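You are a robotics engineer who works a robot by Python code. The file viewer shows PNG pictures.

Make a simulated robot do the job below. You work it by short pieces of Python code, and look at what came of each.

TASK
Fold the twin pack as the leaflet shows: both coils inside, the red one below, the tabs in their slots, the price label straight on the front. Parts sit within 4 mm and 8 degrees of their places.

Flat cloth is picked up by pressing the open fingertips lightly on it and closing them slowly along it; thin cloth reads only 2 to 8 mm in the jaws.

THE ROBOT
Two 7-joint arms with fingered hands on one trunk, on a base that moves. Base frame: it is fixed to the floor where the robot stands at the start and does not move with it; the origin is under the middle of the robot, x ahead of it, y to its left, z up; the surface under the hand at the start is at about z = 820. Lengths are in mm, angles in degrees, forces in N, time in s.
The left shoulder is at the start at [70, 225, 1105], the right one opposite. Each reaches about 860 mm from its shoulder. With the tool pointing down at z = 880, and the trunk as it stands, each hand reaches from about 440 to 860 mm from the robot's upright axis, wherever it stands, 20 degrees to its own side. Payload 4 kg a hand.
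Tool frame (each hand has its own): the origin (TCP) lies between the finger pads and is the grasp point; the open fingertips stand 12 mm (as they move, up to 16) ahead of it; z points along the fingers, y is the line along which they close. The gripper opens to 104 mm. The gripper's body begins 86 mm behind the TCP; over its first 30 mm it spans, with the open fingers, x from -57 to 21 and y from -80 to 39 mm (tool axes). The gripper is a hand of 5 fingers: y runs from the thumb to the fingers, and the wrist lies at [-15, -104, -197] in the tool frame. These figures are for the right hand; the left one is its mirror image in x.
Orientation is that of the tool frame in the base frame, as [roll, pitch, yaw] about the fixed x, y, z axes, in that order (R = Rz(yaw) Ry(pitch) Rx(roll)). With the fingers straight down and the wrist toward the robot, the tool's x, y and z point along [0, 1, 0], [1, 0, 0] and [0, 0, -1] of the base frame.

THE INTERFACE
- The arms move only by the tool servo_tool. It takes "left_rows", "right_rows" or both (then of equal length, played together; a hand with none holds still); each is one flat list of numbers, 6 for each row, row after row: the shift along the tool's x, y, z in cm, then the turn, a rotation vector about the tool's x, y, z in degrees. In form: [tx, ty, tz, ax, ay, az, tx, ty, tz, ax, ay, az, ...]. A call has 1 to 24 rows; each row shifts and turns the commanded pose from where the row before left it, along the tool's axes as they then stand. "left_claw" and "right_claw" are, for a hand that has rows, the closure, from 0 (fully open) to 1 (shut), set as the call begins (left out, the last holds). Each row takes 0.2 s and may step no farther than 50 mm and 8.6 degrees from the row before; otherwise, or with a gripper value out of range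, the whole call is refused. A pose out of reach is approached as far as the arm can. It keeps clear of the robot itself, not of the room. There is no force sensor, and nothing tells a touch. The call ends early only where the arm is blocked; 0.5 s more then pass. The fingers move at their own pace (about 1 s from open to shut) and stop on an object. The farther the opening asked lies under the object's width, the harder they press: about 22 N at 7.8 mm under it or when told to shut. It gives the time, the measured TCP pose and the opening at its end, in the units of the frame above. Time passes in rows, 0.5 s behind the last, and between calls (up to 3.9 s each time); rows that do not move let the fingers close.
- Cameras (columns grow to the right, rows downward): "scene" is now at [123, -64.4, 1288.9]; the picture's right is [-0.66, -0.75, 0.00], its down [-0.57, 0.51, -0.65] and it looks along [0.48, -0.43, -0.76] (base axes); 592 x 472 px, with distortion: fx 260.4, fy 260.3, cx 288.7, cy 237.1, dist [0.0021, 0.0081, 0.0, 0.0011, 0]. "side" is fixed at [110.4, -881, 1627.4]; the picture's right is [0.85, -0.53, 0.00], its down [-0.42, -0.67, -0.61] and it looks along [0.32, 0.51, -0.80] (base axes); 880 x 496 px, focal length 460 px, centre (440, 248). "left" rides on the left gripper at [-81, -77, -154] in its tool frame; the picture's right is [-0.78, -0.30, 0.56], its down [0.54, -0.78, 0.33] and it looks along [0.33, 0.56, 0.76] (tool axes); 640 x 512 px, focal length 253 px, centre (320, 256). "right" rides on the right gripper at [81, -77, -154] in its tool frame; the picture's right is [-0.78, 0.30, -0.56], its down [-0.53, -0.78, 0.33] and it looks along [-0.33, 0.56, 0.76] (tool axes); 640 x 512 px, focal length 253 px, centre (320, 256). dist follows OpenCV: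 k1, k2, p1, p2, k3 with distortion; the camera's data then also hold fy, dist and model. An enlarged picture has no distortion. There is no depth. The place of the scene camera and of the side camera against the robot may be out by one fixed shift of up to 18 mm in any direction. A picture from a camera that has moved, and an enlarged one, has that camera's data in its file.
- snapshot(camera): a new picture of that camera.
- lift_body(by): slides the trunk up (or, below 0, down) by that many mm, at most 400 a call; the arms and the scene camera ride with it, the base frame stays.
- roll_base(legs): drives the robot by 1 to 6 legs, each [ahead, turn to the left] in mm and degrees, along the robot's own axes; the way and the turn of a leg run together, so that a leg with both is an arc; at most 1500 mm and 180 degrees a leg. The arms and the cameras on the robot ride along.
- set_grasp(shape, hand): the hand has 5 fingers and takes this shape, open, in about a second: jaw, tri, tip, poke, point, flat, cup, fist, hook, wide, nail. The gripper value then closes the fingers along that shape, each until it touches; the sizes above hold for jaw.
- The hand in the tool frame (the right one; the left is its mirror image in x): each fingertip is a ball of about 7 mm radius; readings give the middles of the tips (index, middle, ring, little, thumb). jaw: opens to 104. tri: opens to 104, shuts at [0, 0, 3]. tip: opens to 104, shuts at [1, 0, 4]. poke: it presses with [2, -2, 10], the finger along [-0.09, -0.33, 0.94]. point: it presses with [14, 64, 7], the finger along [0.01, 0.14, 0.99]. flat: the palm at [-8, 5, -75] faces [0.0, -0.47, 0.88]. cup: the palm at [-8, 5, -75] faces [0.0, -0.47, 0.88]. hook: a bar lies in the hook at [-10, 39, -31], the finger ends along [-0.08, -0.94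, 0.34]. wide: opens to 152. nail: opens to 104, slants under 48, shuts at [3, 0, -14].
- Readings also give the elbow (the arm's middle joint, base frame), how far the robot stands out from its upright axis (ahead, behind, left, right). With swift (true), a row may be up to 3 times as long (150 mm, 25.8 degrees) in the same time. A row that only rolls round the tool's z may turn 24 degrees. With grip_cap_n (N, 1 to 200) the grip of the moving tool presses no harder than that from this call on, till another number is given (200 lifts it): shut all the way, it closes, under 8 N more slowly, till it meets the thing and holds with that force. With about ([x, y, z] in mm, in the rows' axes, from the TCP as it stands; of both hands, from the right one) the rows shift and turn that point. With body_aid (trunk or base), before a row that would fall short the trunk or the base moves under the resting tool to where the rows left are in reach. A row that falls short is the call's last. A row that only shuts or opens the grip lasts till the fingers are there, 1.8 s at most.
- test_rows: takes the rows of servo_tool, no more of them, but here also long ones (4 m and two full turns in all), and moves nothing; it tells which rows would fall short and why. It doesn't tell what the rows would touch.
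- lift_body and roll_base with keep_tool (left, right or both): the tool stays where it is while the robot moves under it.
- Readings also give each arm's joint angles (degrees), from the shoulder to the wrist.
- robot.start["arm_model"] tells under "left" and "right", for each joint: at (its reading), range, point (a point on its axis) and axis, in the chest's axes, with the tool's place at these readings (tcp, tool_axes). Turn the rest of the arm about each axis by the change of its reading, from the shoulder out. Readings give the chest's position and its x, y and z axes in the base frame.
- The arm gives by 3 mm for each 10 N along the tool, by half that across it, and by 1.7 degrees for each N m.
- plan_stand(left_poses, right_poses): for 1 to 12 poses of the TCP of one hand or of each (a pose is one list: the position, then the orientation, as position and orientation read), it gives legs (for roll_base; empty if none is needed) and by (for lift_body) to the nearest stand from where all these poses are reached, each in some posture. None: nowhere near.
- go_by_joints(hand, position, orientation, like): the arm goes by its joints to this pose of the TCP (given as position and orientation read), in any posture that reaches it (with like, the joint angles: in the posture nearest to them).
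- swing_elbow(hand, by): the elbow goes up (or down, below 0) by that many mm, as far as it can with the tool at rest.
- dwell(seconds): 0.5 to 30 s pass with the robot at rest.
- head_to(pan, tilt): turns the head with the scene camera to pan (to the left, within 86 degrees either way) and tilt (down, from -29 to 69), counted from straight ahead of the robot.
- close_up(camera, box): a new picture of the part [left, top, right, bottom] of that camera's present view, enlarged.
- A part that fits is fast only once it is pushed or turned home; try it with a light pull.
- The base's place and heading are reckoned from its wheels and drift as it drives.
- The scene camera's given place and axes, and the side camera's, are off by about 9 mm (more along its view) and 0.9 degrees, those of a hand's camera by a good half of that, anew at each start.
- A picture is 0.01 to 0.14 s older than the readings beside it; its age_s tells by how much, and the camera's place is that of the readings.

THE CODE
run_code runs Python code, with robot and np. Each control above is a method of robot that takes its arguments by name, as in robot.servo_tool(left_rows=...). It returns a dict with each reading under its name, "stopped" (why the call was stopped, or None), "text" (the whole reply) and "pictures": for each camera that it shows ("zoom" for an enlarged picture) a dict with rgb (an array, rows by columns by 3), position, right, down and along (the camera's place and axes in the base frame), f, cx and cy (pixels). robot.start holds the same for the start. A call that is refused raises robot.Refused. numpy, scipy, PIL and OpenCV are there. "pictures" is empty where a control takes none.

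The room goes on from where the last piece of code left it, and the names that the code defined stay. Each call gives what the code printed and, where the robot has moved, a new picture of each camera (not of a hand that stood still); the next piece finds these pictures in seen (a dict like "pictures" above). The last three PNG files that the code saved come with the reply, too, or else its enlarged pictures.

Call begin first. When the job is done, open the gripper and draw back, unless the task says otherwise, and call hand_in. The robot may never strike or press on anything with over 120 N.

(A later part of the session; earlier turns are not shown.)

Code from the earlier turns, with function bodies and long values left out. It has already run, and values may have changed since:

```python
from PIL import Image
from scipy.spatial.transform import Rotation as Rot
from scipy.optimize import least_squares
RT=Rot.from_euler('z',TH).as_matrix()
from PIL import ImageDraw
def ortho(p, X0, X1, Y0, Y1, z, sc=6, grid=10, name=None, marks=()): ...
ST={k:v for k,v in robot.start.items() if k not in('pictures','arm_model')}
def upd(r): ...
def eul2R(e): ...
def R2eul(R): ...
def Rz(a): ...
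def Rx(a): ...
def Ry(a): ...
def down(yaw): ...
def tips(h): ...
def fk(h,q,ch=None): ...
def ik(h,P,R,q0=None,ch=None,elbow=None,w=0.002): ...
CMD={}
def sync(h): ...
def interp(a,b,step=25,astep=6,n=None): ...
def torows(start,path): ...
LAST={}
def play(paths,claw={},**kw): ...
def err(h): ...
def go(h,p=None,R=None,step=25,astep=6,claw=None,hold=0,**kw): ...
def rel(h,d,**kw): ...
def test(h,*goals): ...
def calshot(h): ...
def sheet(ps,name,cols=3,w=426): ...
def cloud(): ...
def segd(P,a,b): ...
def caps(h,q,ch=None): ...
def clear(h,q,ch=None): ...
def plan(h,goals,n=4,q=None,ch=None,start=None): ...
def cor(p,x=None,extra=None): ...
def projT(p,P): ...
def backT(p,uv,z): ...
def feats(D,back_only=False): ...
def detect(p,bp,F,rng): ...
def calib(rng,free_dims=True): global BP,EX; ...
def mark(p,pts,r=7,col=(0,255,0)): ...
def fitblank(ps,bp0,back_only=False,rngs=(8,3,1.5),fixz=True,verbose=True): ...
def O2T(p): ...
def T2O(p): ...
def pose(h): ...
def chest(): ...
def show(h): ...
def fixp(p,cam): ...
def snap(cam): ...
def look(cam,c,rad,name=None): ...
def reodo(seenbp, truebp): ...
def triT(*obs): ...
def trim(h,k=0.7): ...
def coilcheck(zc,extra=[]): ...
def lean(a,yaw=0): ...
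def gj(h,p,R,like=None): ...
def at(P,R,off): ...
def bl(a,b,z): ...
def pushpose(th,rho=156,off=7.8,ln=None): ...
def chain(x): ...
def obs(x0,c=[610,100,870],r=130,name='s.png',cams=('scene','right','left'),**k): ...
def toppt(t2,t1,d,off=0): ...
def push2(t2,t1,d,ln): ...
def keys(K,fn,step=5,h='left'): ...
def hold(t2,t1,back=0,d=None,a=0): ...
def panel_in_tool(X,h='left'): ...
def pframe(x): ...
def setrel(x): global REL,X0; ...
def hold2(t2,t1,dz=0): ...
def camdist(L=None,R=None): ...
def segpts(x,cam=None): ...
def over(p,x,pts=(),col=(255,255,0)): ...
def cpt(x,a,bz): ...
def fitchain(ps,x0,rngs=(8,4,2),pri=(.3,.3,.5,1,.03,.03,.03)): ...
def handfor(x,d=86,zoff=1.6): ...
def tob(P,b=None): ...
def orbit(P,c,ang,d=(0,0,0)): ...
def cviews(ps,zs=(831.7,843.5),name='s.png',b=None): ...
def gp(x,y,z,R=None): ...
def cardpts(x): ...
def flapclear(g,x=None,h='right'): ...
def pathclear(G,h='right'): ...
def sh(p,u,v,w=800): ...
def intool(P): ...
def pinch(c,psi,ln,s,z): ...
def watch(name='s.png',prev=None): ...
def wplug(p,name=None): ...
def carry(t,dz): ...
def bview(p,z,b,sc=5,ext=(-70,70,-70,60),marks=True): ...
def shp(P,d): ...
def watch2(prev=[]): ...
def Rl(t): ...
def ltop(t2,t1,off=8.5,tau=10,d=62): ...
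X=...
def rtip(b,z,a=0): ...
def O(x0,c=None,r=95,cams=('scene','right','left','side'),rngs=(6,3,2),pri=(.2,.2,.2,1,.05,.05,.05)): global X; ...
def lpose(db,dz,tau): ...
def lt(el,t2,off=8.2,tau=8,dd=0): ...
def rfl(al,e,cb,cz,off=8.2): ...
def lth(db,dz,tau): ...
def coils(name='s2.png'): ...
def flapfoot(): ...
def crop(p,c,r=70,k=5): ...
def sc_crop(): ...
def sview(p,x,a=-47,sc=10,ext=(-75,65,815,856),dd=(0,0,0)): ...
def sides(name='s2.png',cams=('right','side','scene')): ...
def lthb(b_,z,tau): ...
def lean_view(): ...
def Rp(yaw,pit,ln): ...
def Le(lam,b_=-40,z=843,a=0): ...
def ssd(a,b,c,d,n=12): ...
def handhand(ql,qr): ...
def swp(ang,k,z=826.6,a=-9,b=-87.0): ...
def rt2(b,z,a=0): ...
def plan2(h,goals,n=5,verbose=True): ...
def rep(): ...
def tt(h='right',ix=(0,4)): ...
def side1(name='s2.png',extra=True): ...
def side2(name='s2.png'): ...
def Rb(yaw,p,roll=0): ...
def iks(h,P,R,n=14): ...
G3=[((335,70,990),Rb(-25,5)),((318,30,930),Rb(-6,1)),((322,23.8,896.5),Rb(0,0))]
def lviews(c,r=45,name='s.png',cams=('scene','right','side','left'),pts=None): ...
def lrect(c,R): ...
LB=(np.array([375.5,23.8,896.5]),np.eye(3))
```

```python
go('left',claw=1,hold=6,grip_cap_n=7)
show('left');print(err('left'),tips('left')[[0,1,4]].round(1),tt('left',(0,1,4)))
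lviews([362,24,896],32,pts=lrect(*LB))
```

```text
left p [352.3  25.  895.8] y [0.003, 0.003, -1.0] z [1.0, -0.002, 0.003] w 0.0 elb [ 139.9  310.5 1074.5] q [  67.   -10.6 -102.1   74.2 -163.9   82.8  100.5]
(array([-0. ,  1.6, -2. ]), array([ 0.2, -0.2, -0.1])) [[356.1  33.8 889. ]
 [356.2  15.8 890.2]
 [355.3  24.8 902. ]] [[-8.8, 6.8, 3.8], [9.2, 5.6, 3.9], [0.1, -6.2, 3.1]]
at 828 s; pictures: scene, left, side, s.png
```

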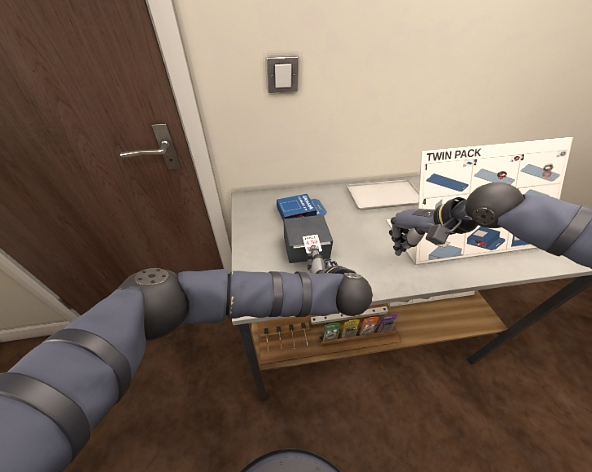

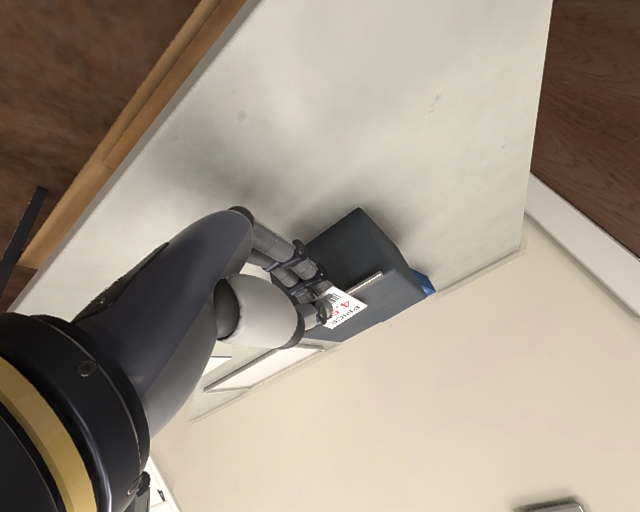

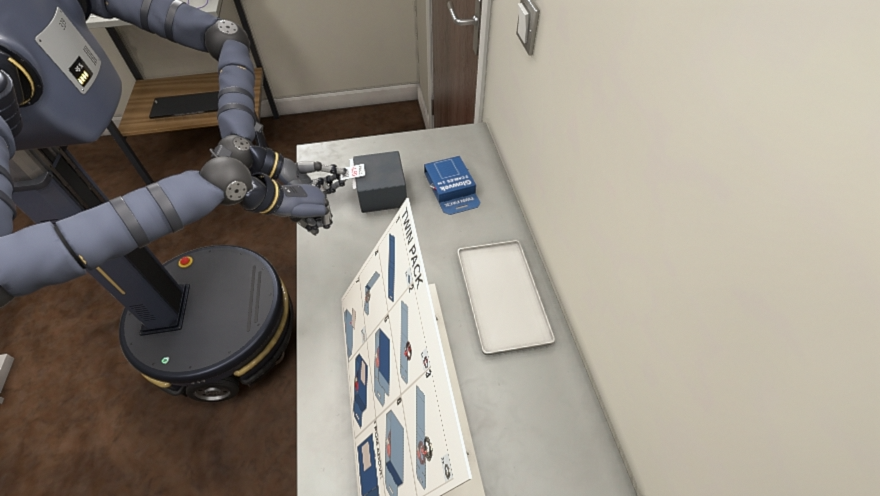

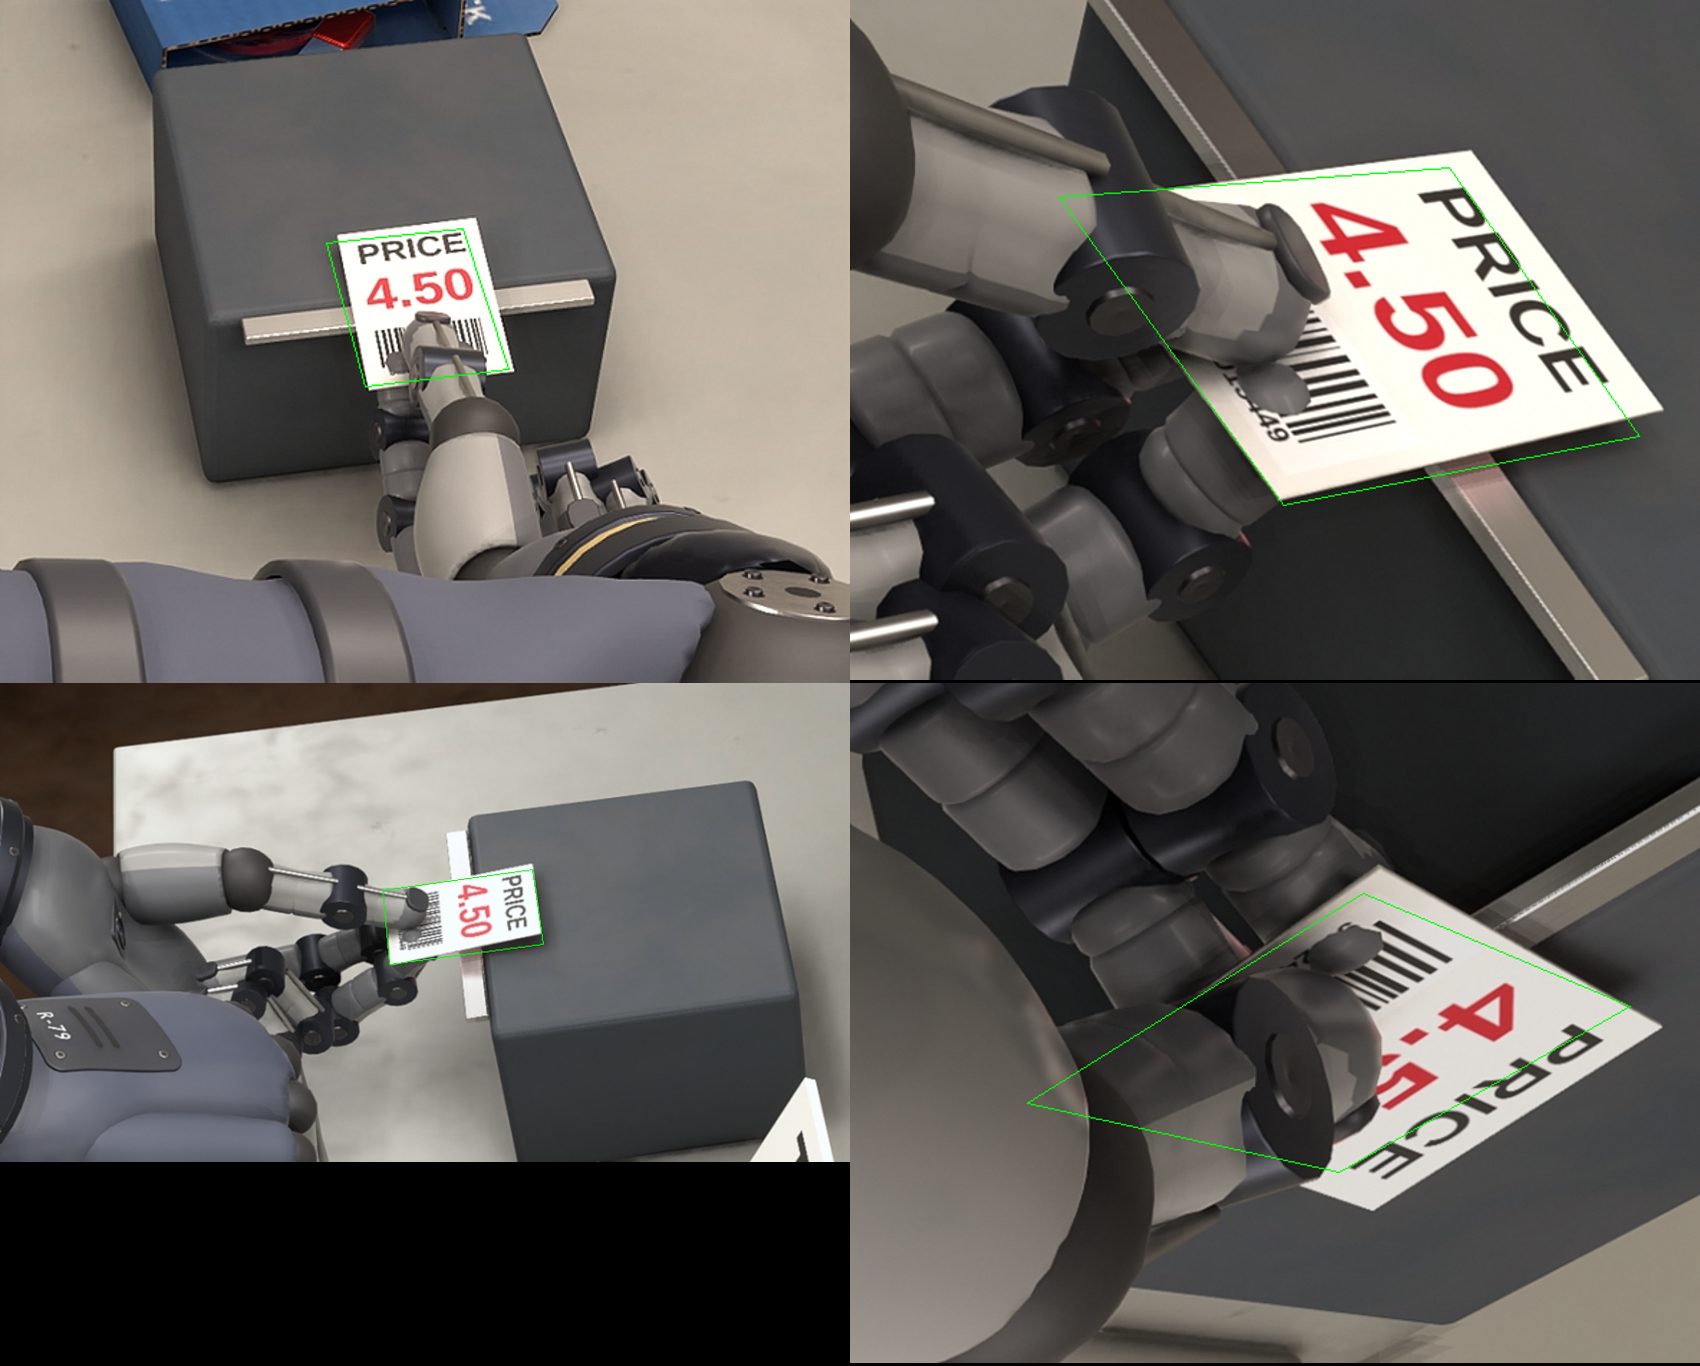

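```python
rel('left',[-3,0,8],step=2)
rel('left',[-5,0,32],step=6)
from scipy.ndimage import map_coordinates,gaussian_filter
def lab_edges(n=22):
    t=np.linspace(-.92,.92,n);E=[]
    for s in (1,-1):
        E+= [np.c_[27.5*t,20*s+0*t,0*t, 0*t,s+0*t,0*t], np.c_[27.5*s+0*t,20*t,0*t, s+0*t,0*t,0*t]]
    return np.concatenate(E)
LE=lab_edges()
def lpose(x,L0): return L0[0]+x[:3],L0[1]@Rot.from_rotvec(np.radians(x[3:6])).as_matrix()
def fitlabel(ps,L0,rngs=(5,2.5,1.2),pri=(.02,.02,.02,.02,.02,.02),camw=1.0,verbose=True):
    Q=[cor(p) for p in ps];IM=[gaussian_filter(p['rgb'].astype(float).min(2),.8) for p in ps];x=np.zeros(6+3*len(ps))
    for rng in rngs:
        c,R=lpose(x,L0);OB=[]
        for k,(q,im) in enumerate(zip(Q,IM)):
            dd=x[6+3*k:9+3*k];s=np.arange(-rng-.6,rng+.61,.1);o=[]
            for i,e in enumerate(LE):
                uv=projT(q,c+dd+(e[:3]+s[:,None]*e[3:])@R.T)
                if uv.min()<1 or uv[:,0].max()>im.shape[1]-2 or uv[:,1].max()>im.shape[0]-2: continue
                v=map_coordinates(im,uv.T[::-1],order=1);g=v[:-8]-v[8:];ok=v[:-8]>0.72*np.percentile(im,99.5);g=np.where(ok,g,0)
                if g.max()<35: continue
                js=np.where(g>=.6*g.max())[0];j1=js[-1];j0=j1
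                while j0-1 in js: j0-=1
                j=(np.arange(j0,j1+1)*g[j0:j1+1]).sum()/g[j0:j1+1].sum()+4
                o.append((i,*projT(q,c+dd+(e[:3]+np.interp(j,np.arange(len(s)),s)*e[3:])@R.T)))
            OB.append(np.array(o))
        def f(x,rob=True):
            c,R=lpose(x,L0);r=[]
            for k,(q,o) in enumerate(zip(Q,OB)):
                if not len(o): continue
                e=LE[o[:,0].astype(int)];dd=x[6+3*k:9+3*k];P=c+dd+e[:,:3]@R.T;T=np.cross([0,0,1],e[:,3:])@R.T
                a=projT(q,P);b=projT(q,P+T);t=b-a;t/=np.linalg.norm(t,axis=1)[:,None]
                d=((o[:,1]-a[:,0])*t[:,1]-(o[:,2]-a[:,1])*t[:,0])*((P@RT.T-q['position'])@q['along'])/q['f']/.15
                r.append(np.sign(d)*np.sqrt(2*np.log1p(d*d/2)) if rob else d*.15)
            return np.concatenate(r+([x[:6]*pri,x[6:]*camw] if rob else []))
        x=least_squares(f,x).x
    c,R=lpose(x,L0);LAST['ldd']=x[6:].reshape(-1,3)
    if verbose: print('label',c.round(1),'rpy',np.round(R2eul(R),1),'n',[len(o) for o in OB],'med',np.median(np.abs(f(x,False))).round(2),'cam',x[6:].round(1).tolist())
    return c,R
def seelabel(L0,r=42,cams=('scene','right','side','left'),rngs=(5,2.5,1.2),name='s.png',**kw):
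    ps=[look(k,L0[0],r) for k in cams];L=fitlabel(ps,L0,rngs,**kw);ims=[];LAST['pl']=ps
    for p,dd in zip(ps,LAST['ldd']):
        im=Image.fromarray(p['rgb'].astype(np.uint8));dr=ImageDraw.Draw(im);uv=projT(cor(p),lrect(L[0]+dd,L[1]));dr.line([tuple(u) for u in uv]+[tuple(uv[0])],fill=(0,255,0),width=1);ims.append(im)
    sheet(ims,name,2,800);return L
def inhand(L):
    p,R=pose('left');return (L[0]-p)@R,R.T@L[1]
def fromhand(H,P=None):
    p,R=P or pose('left');return p+R@H[0],R@H[1]
p,R=pose('left')
L=seelabel((p+[22.5,-1.2,2.5],Ry(-6)))
H=inhand(L);print(H[0].round(1),H[1].round(3),tt('left',(0,1,4)))
```

```text
label [367.6  22.7 939.7] rpy [-3.4 -5.5 -0.5] n [74, 64, 45, 54] med 0.03 cam [0.5, -0.3, -0.8, -1.5, -0.9, 1.7, 1.0, -0.4, 0.2, 0.0, 1.6, -1.1]
[ 2.1 -2.4 23.1] [[ 0.  -1.  -0.1]
 [-0.1  0.1 -1. ]
 [ 1.   0.  -0.1]] [[-8.8, 6.8, 3.8], [9.2, 5.6, 3.9], [0.1, -6.2, 3.1]]
at 833 s; pictures: scene, left, side, s.png
```

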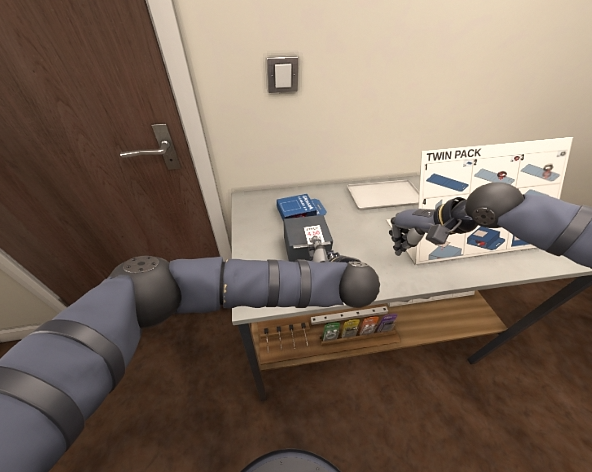

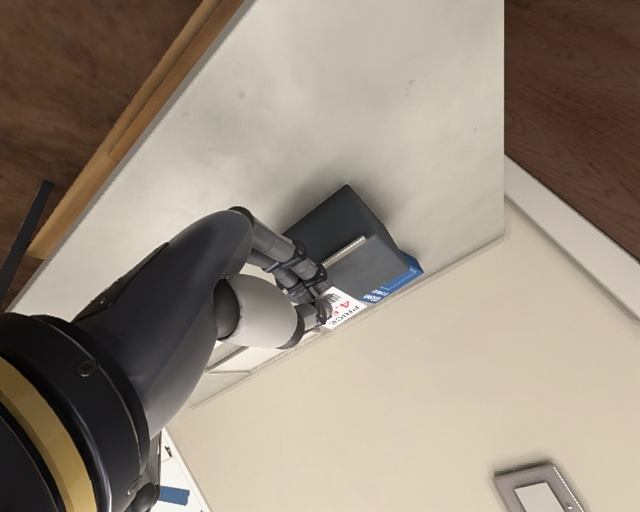

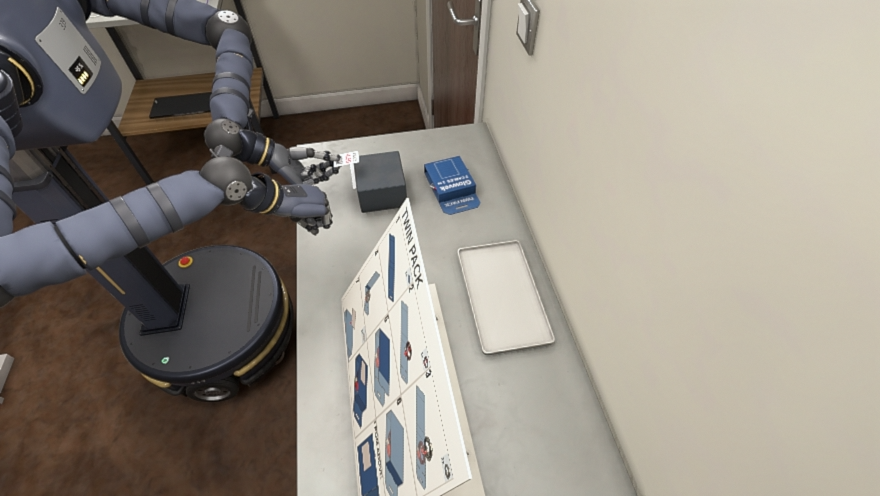

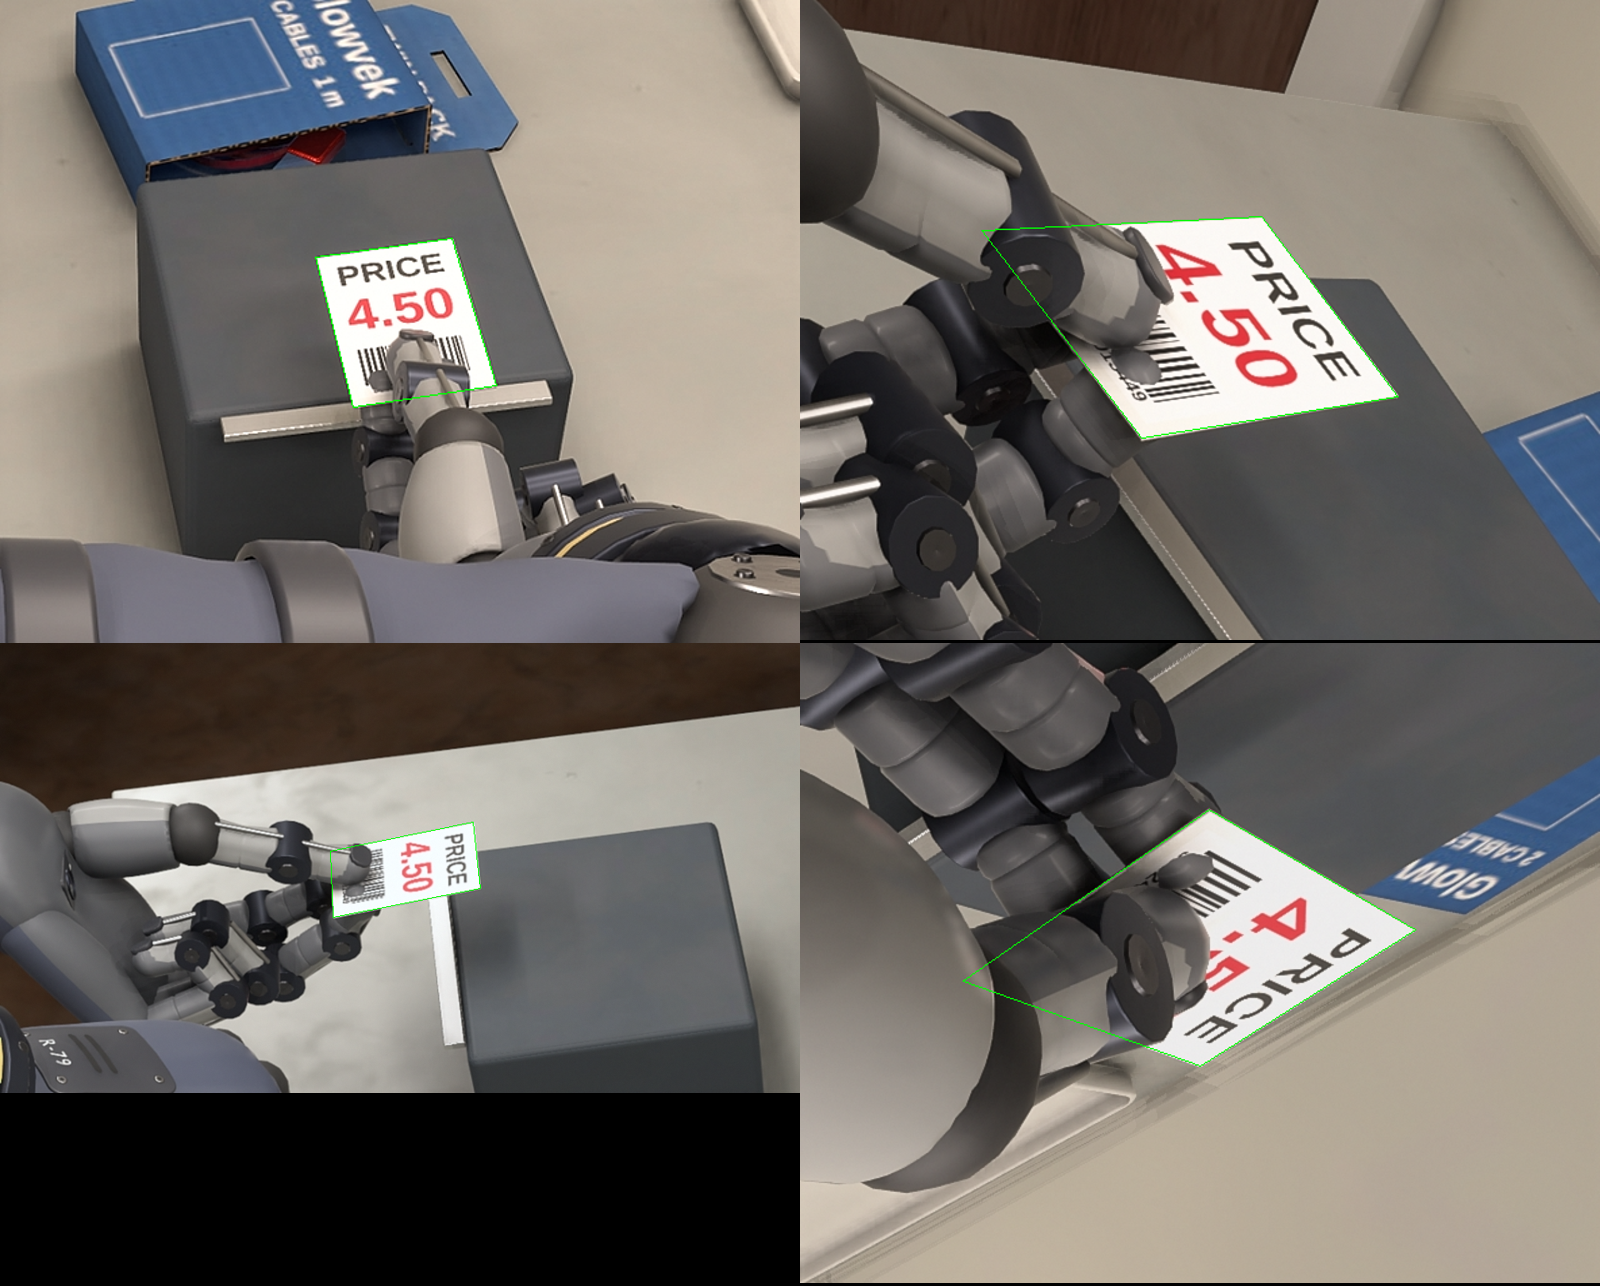

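```python
print(np.round(H[0],2),np.round(H[1],3).tolist())
G4=[((345,55,1000),Rb(-22,5)),((390,105,1000),Rb(-55,15)),((410,110,980),Rb(-81.5,22))]
ql=plan('left',G4,n=3);print(test('left',*[(np.array(g[0],float),g[1]) for g in G4]))
c0,Rc=chest();ch=(c0+[178,0,0],Rc)
for g in [((285,-160,935),Rz(25)),((290,-120,930),lean(-5))]:
    R=g[1] if abs(g[1][2,2]+1)<.1 else g[1]@lean(0)
    q,e,_=ik('right',np.array(g[0],float),R)
    print(np.round(q),[clear('right',q,(c0+[d,0,0],Rc))['leaflet'] for d in (0,90,178)],handhand(ql,q))
```

```text
[ 2.1 -2.4 23.1] [[0.008, -0.998, -0.063], [-0.092, 0.062, -0.994], [0.996, 0.014, -0.091]]
[  79.    9.  -94.  101. -149.   75.   81.] e 0.0 elb [ 171.  421. 1144.] {'leaflet': (281, 'palm'), 'disp': (97, 'palm'), 'table': (96, 'palm'), 'wall': (475, 'palm'), 'stand': (295, 'palm')}
[  84.   25.  -91.   93. -107.   50.   18.] e 0.0 elb [ 155.  512. 1171.] {'leaflet': (355, 'palm'), 'disp': (113, 'palm'), 'table': (148, 'palm'), 'wall': (327, 'cam'), 'stand': (382, 'palm')}
[ 81.  19. -84.  69. -82.  63. -35.] e 0.0 elb [ 163.  478. 1155.] {'leaflet': (410, 'palm'), 'disp': (119, 'palm'), 'table': (149, 'palm'), 'wall': (256, 'cam'), 'stand': (447, 'palm')}
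every row is in reach
left fingertips at the last pose, as now bent (base frame): [[430.0, -46.0, 972.0], [413.0, -42.0, 973.0], [412.0, 21.0, 1007.0], [401.0, 28.0, 1010.0], [421.0, -48.0, 983.0]]
[ 65.  75. -74. 110.  75. -47.  11.] [(113, 'palm'), (62, 'palm'), (31, 'wrist')] (295, 'palm', 'palm')
[ 61.  69. -71. 117.  51. -59.  55.] [(131, 'palm'), (88, 'palm'), (79, 'wrist')] (233, 'wrist', 'cam')
at 835 s; pictures: scene, side
```

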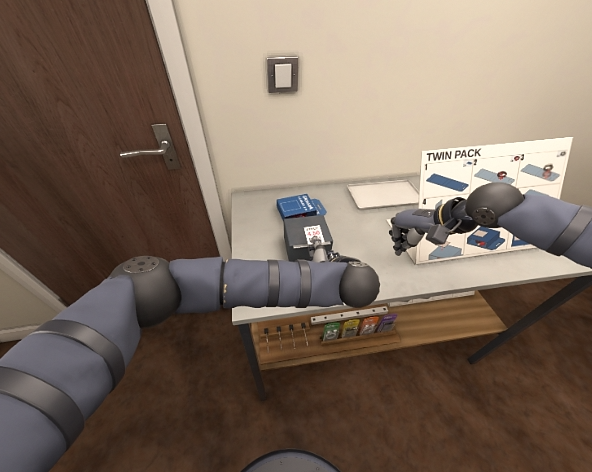

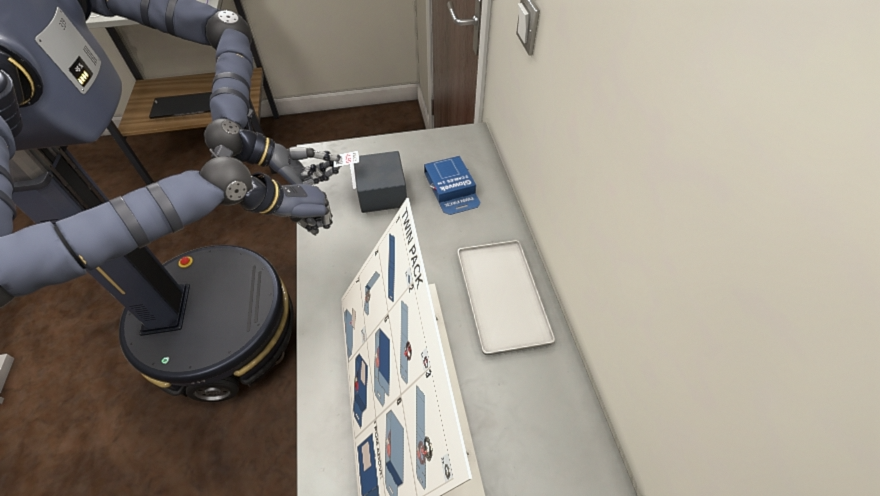

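```python
for g in G4: go('left',*g,step=14,astep=4)
go('right',(290,-120,935),lean(-5),step=20)
upd(robot.set_grasp(shape='poke',hand='right'));sync('right');print(tt('right',(0,1,4)))
r=upd(robot.roll_base(legs=[[160,0]]));print(r.get('stopped'),ST['robot x, y, heading'])
sync('left');sync('right');show('left');show('right');print(chest()[0],clear('right',ST['right_joint angles']),clear('left',ST['left_joint angles']))
Xt=X.copy();Xt[4:7]=[92,88,90]
O(Xt,cams=('side',));Xside=X.copy();O(Xt,cams=('scene','right','left'),rngs=(9,4,2));print(Xside,X)
```

```text
[[2.0, 3.6, 5.0], [-9.6, -3.5, -41.3], [11.0, 2.3, -38.2]]
None [-0.6, 186.8, -22.9]
left p [574.9 108.8 977.8] y [-0.055, 0.371, -0.927] z [0.135, -0.917, -0.375] w 0.0 elb [ 324.2  478.6 1171.6] q [ 83.   18.9 -89.1  68.4 -77.9  60.1 -36.3]
right p [ 455.1 -125.   932.7] y [1.0, 0.004, -0.003] z [-0.004, 0.085, -0.996] w 0.0 elb [ 115.2 -362.9 1149.6] q [ 62.2  69.3 -72.6 116.3  51.4 -58.4  54.7]
[ -64.6  169.4 1210.7] {'leaflet': (76, 'palm'), 'disp': (126, 'palm'), 'table': (162, 'palm'), 'wall': (271, 'palm'), 'stand': (192, 'palm')} {'leaflet': (429, 'palm'), 'disp': (127, 'palm'), 'table': (148, 'palm'), 'wall': (101, 'cam'), 'stand': (457, 'palm')}
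chain [602.8, 25.5, 8.3, -0.6, 89.2, 91.1, 78.0, 0.3] n [87] rms 0.51 cam [0.0, -0.0, 0.0]
c1 [ 53.9 848.3] c3 [-56.1 849. ] tab [-62.4 820.1] R [-168.3 -124.4  929.7] L [ -8.   86.3 971.8] [-15.7  81.2 982.4]
chain [602.9, 26.9, 8.5, -0.0, 94.6, 85.8, 88.0, 0.4] n [122, 104, 104] rms 0.74 cam [0.6, -0.9, 0.4, -0.9, 0.7, -0.4, 0.2, 0.3, -0.5]
c1 [ 50.9 849.7] c3 [-59.1 848.9] tab [-59.9 819.3] R [-169.1 -125.   929.7] L [ -8.   85.  971.8] [-15.7  80.  982.4]
[602.8  25.5   8.3  -0.6  89.2  91.1  78.    0.3] [602.9  26.9   8.5  -0.   94.6  85.8  88.    0.4]
at 848 s; pictures: scene, right, left, side, s.png
```

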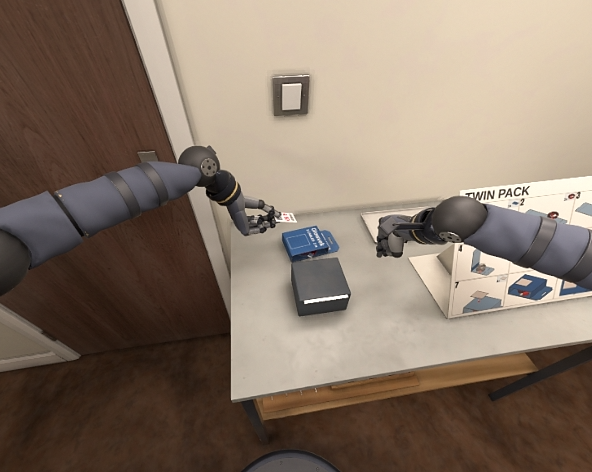

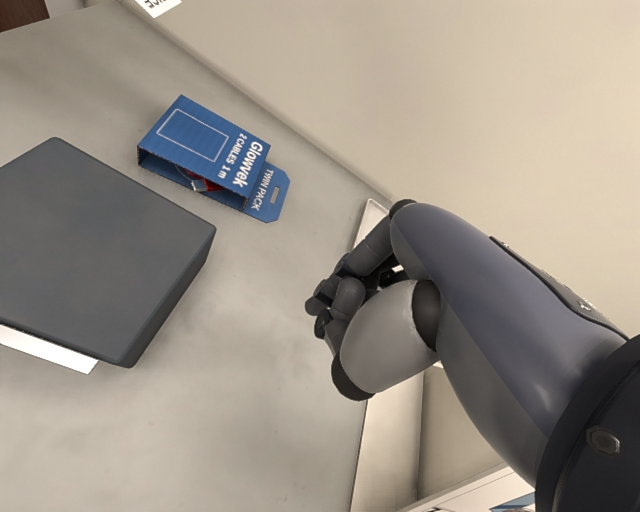

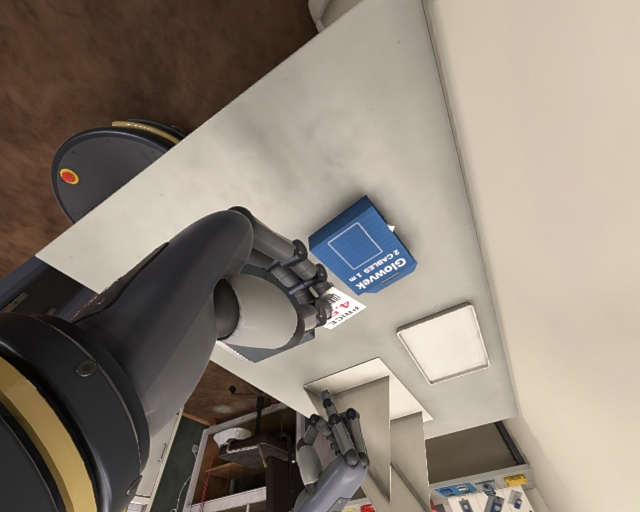

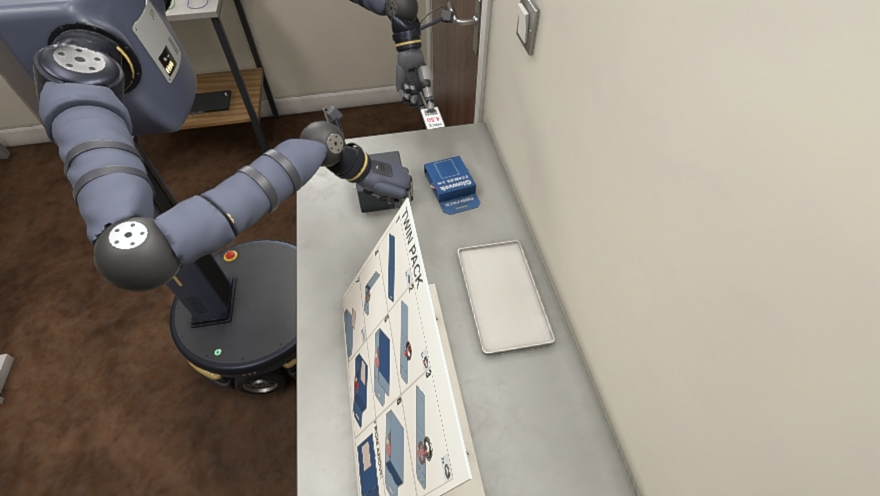

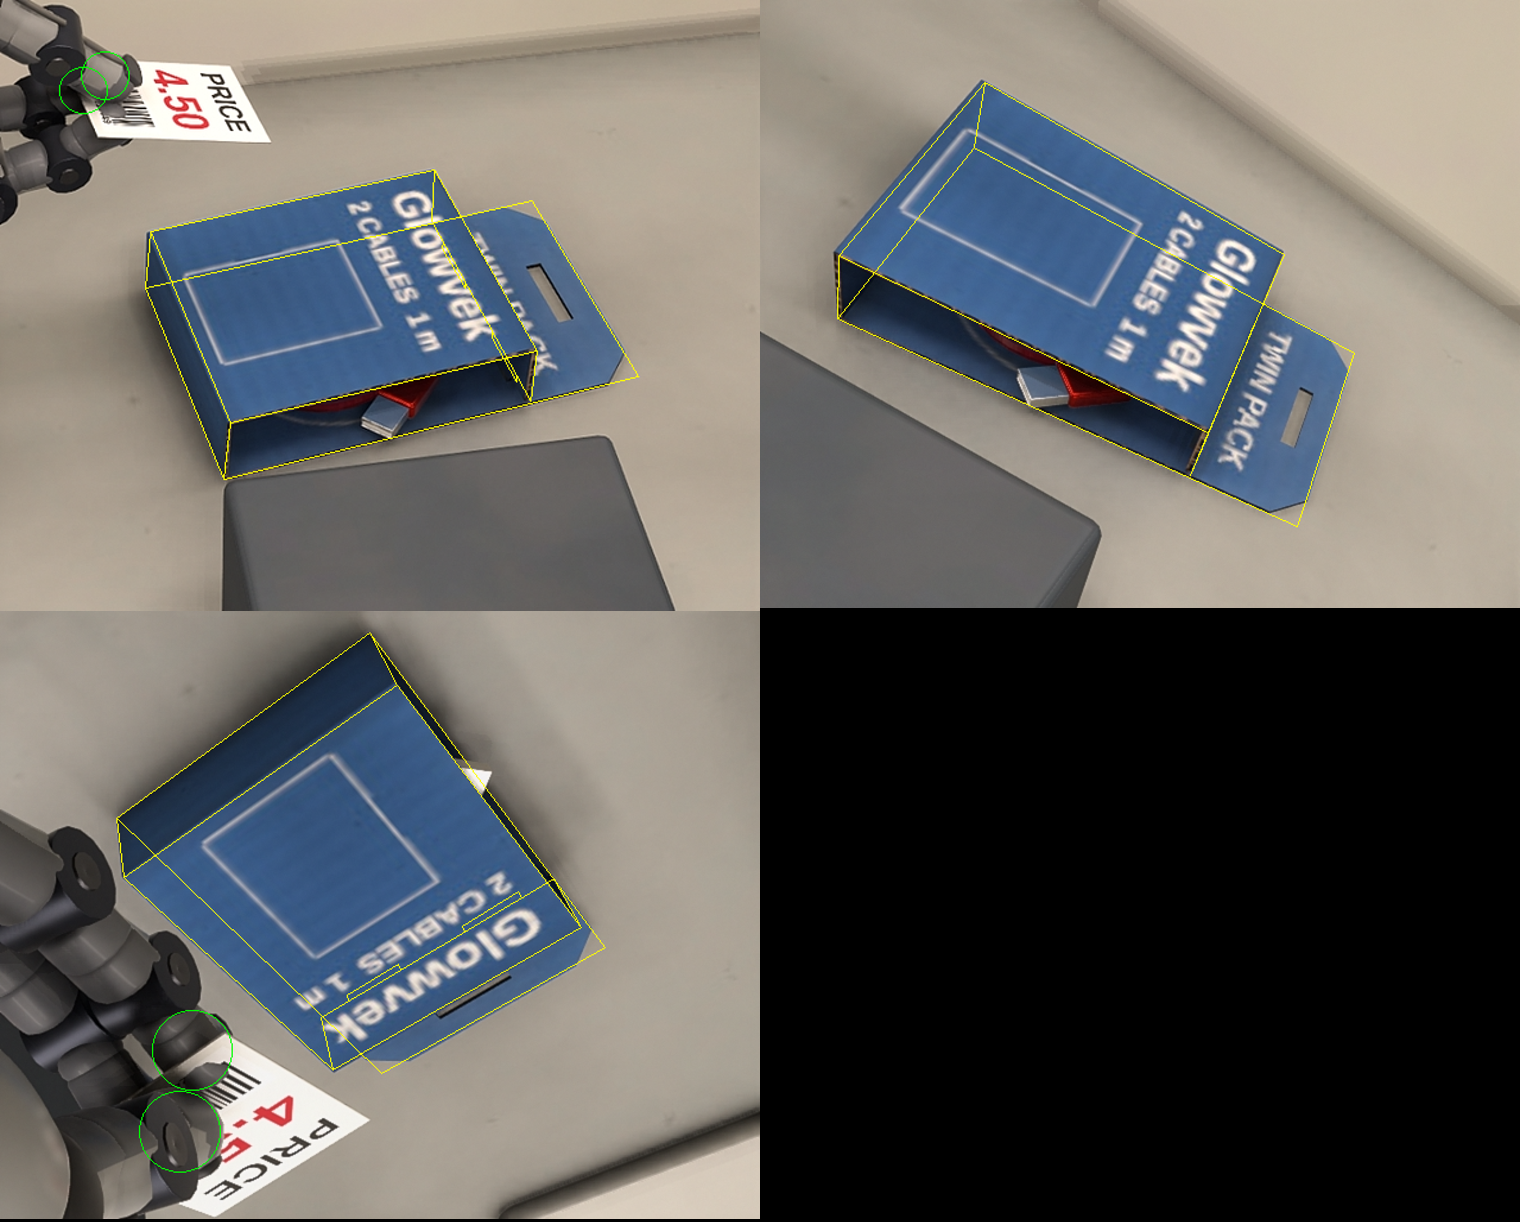

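```python
reodo([602.9,26.7,8.45],[602.3,25.8,8.45])
ps=LAST['pl'];pt,Rt=ps[3]['tool']
def px(p,u,v): k=p['rgb'].shape[1]/800;return (p,u*k,v*k)
for n,a,b in (('midDIP',(280,513),(342,300)),('thumbIP',(228,286),(290,221)),('ringDIP',(137,549),(258,345))):
    P,e=triT(px(ps[1],*a),px(ps[2],*b));t=(P-pt)@Rt;print(n,t.round(1),np.round(e,1),'in label',((t-H[0])@H[1]).round(1))
B=np.array([602.3,25.8,8.45,821.7]);ua=Rz(B[2])@np.array([1.,0,0]);ub=Rz(B[2])@np.array([0,1.,0])
PS=[look(k,bl(0,10,850),62) for k in ('scene','right','side','left')]
sheet([bview(p,850.3,B,sc=7,ext=(-52,52,-62,60),marks=False) for p in PS],'s2.png',2,854)
```

```text
odo yaw 0.4 t [ 0.1 -4.7  0. ]
midDIP [13.9 20.  -3.8] [1. 1.] in label [-28.8 -10.8 -20.6]
thumbIP [  4.5 -12.8 -16.1] [1.1 1.1] in label [-38.1  -3.6  13.7]
ringDIP [ 22.7  21.3 -35.3] [4.5 4.5] in label [-60.2 -19.9 -19.6]
at 848 s; pictures: s2.png
```

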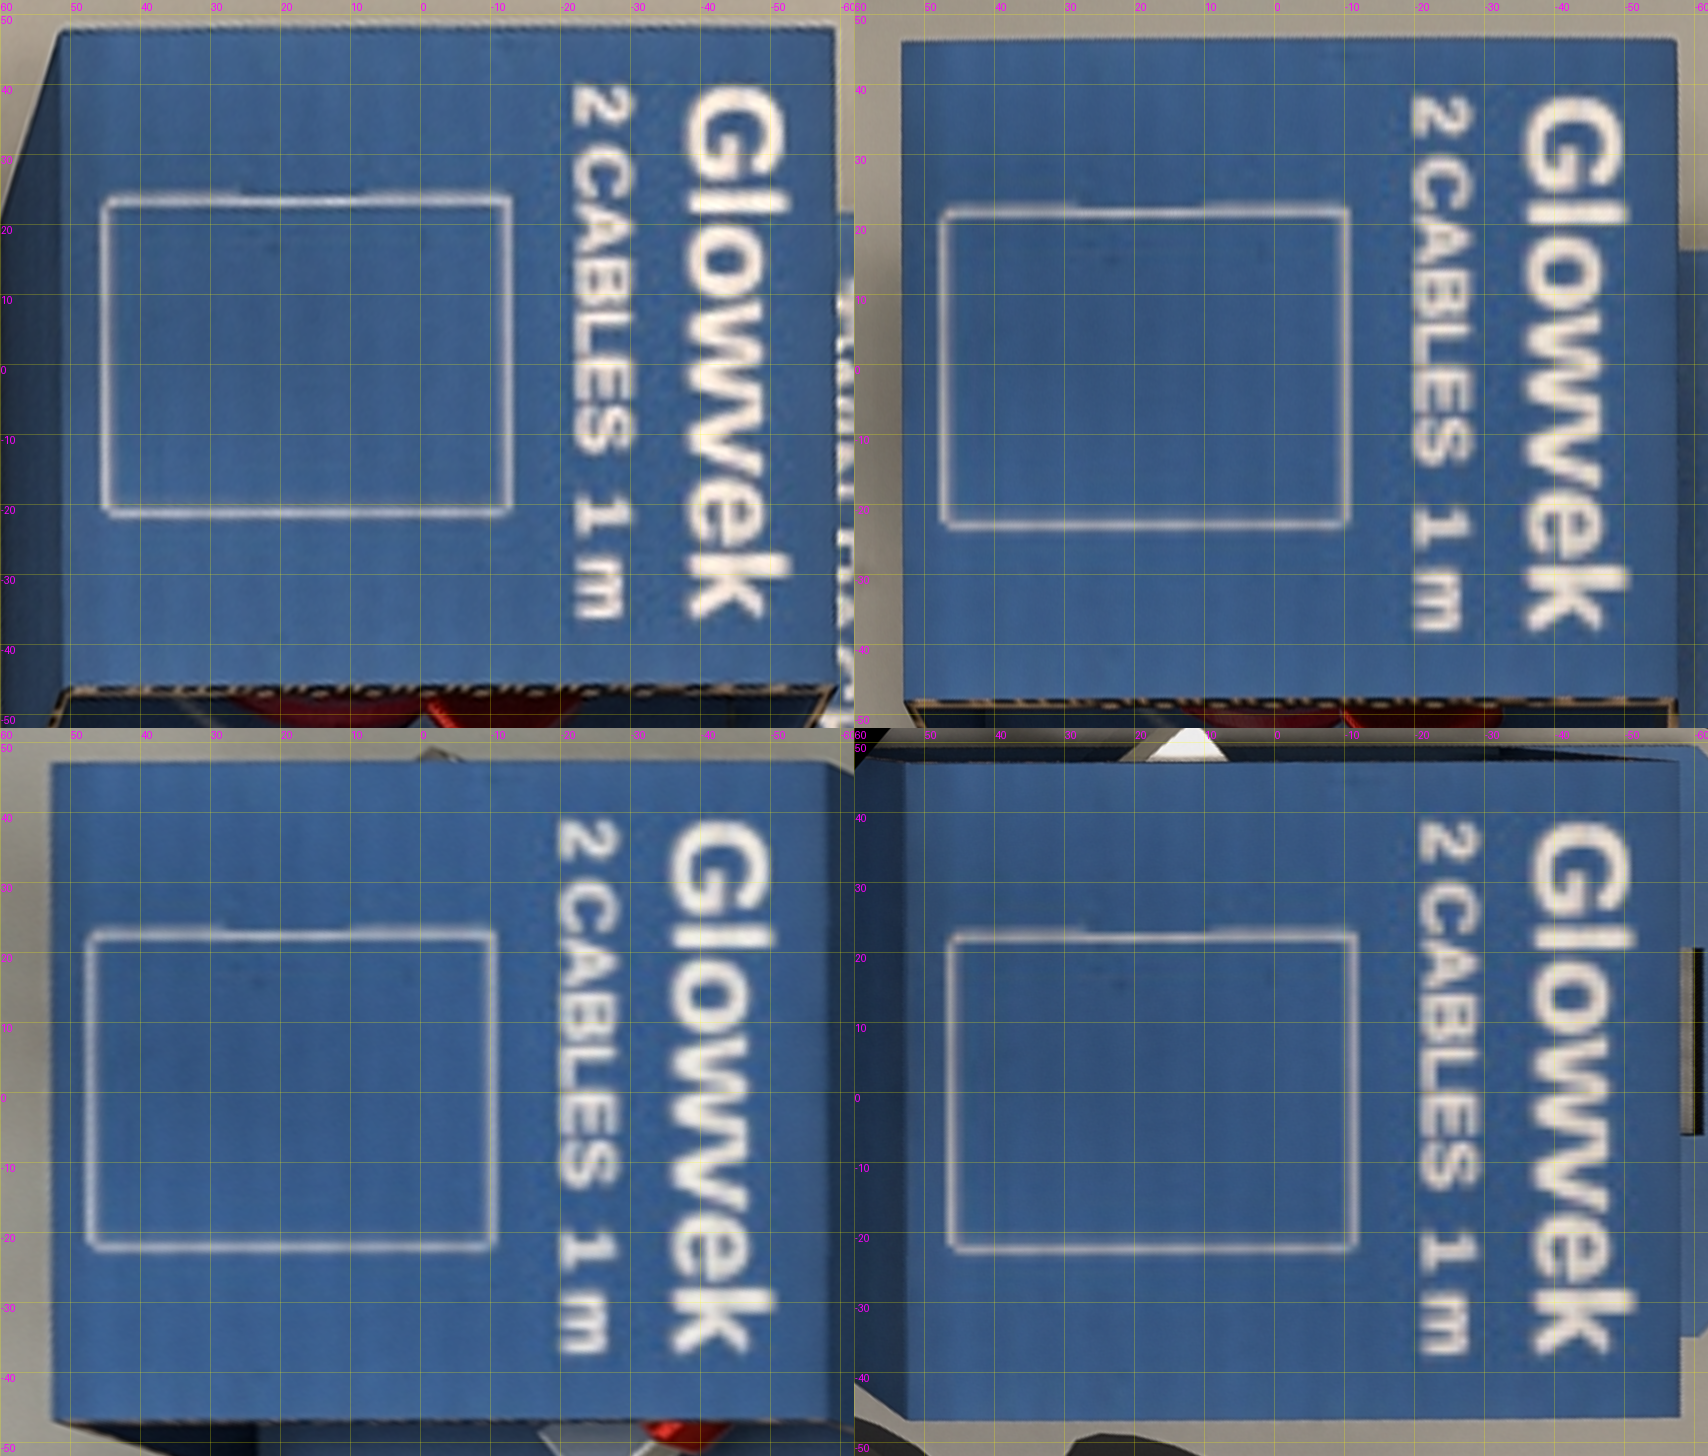

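```python
ZT=850.3;FB=(46.8,-10.4);FA=22.3
def frameoff(p,rng=3):
    q=cor(p);im=gaussian_filter(p['rgb'][...,0].astype(float),1.0);s=np.arange(-rng-2,rng+2.01,.1);da=[];db=[]
    L_=[(np.array([a,b]),np.array([0,1.])) for b in FB for a in np.linspace(-19,19,14)]+[(np.array([a,b]),np.array([1.,0])) for a in (FA,-FA) for b in np.linspace(-7,43,16)]
    for P,n in L_:
        ab=P+s[:,None]*n;W=np.c_[ab@Rz(B[2])[:2,:2].T+B[:2],0*s+ZT];uv=projT(q,W)
        if uv.min()<1 or uv[:,0].max()>im.shape[1]-2 or uv[:,1].max()>im.shape[0]-2: continue
        v=map_coordinates(im,uv.T[::-1],order=1);g=v[13:-13]-np.maximum(v[:-26],v[26:]);j=g.argmax()
        col=p['rgb'][int(uv[j,1]),int(uv[j,0])].astype(int);col2=p['rgb'][int(uv[j+26,1]),int(uv[j+26,0])].astype(int)
        if g[j]<45 or max(col[2]-col[0],col2[2]-col2[0])<35: continue
        (da if n[0] else db).append(s[j+13])
    return (np.median(da) if len(da)>2 else 0)*ua+(np.median(db) if len(db)>2 else 0)*ub,(len(da),len(db))
def shifted(p,d):
    p=dict(p);p['position']=np.array(p['position'])-RT@d;return p
def Lt(t,h,a=0,bf=-9.3,yaw=0):
    R=Rz(B[2]-90+yaw)@Ry(t);return bl(a,bf,ZT+h)-R@[27.5,0,0],R
def handfor(L):
    R=L[1]@H[1].T;return L[0]-R@H[0],R
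def lrep(L):
    C=np.array([tob(P,B) for P in lrect(*L)]);C[:,2]-=ZT
    d=Rz(-B[2])@L[1];print('corners(a,b,h)',C.round(1).tolist(),'tilt',round(-np.degrees(np.arcsin(d[2,0])),1),'yaw',round(np.degrees(np.arctan2(d[1,1],d[0,1])),1));return C
def LV(L0,cams=('scene','right','side','left'),r=52,rngs=(4,2,1.2),name='s.png',camw=4):
    ps=[look(k,bl(0,18,860),r) for k in cams];offs=[frameoff(p) for p in ps];print('frame offsets',[((o[0]@ua).round(1),(o[0]@ub).round(1),o[1]) for o in offs])
    ps=[shifted(p,o[0]) for p,o in zip(ps,offs)];L=fitlabel(ps,L0,rngs,camw=camw);ims=[];LAST['pl']=ps
    for p,dd in zip(ps,LAST['ldd']):
        im=Image.fromarray(p['rgb'].astype(np.uint8));dr=ImageDraw.Draw(im)
        for P,col in ((lrect(L[0]+dd,L[1]),(0,255,0)),(lrect(*Lt(0,0)),(255,255,0))):
            uv=projT(cor(p),P);dr.line([tuple(u) for u in uv]+[tuple(uv[0])],fill=col,width=1)
        ims.append(im)
    sheet(ims,name,2,800);lrep(L);return L
G5=[handfor(Lt(30,70)),handfor(Lt(30,25))]
plan2('left',G5+[handfor(Lt(30,0))],n=2)
for g in G5: go('left',*g,step=10,astep=3)
print(err('left'))
L=LV(fromhand(H));print(inhand(L)[0].round(1),H[0].round(1))
```

```text
[ 85.   1. -95.  47. -82.  67. -38.] e 0.0 elb [ 337.  370. 1181.] {'leaflet': (365, 'wrist'), 'disp': (97, 'palm'), 'table': (133, 'palm'), 'wall': (78, 'cam'), 'stand': (400, 'palm'), 'hh': (192, 'wrist', 'cam')}
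[ 81.  -1. -96.  43. -83.  64. -41.] e 0.0 elb [ 333.  361. 1156.] {'leaflet': (366, 'wrist'), 'disp': (69, 'palm'), 'table': (88, 'palm'), 'wall': (78, 'cam'), 'stand': (385, 'palm'), 'hh': (194, 'wrist', 'cam')}
[ 78.  -2. -96.  40. -84.  62. -43.] e 0.0 elb [ 330.  354. 1142.] {'leaflet': (371, 'wrist'), 'disp': (59, 'palm'), 'table': (63, 'palm'), 'wall': (78, 'cam'), 'stand': (379, 'palm'), 'hh': (198, 'fore', 'cam')}
(array([-2.6, -1.2,  0.1]), array([-0.1, -0. ,  0.1]))
frame offsets [(np.float64(0.0), np.float64(-1.9), (0, 5)), (np.float64(-0.8), np.float64(0.1), (3, 19)), (np.float64(0.0), np.float64(0.0), (1, 0)), (np.float64(1.6), np.float64(-0.6), (7, 6))]
label [597.4  41.1 889.4] rpy [  1.6  30.2 -82.3] n [62, 69, 74, 45] med 0.04 cam [0.3, 0.2, 0.1, -0.6, -0.2, -0.2, -0.0, -0.0, -0.0, 0.3, -0.0, 0.1]
corners(a,b,h) [[17.1, -8.4, 25.7], [-22.8, -7.3, 24.8], [-22.2, 40.2, 52.4], [17.7, 39.1, 53.4]] tilt 30.2 yaw -1.5
[ 2.  -1.3 21.2] [ 2.1 -2.4 23.1]
at 851 s; pictures: scene, left, side, s.png
```

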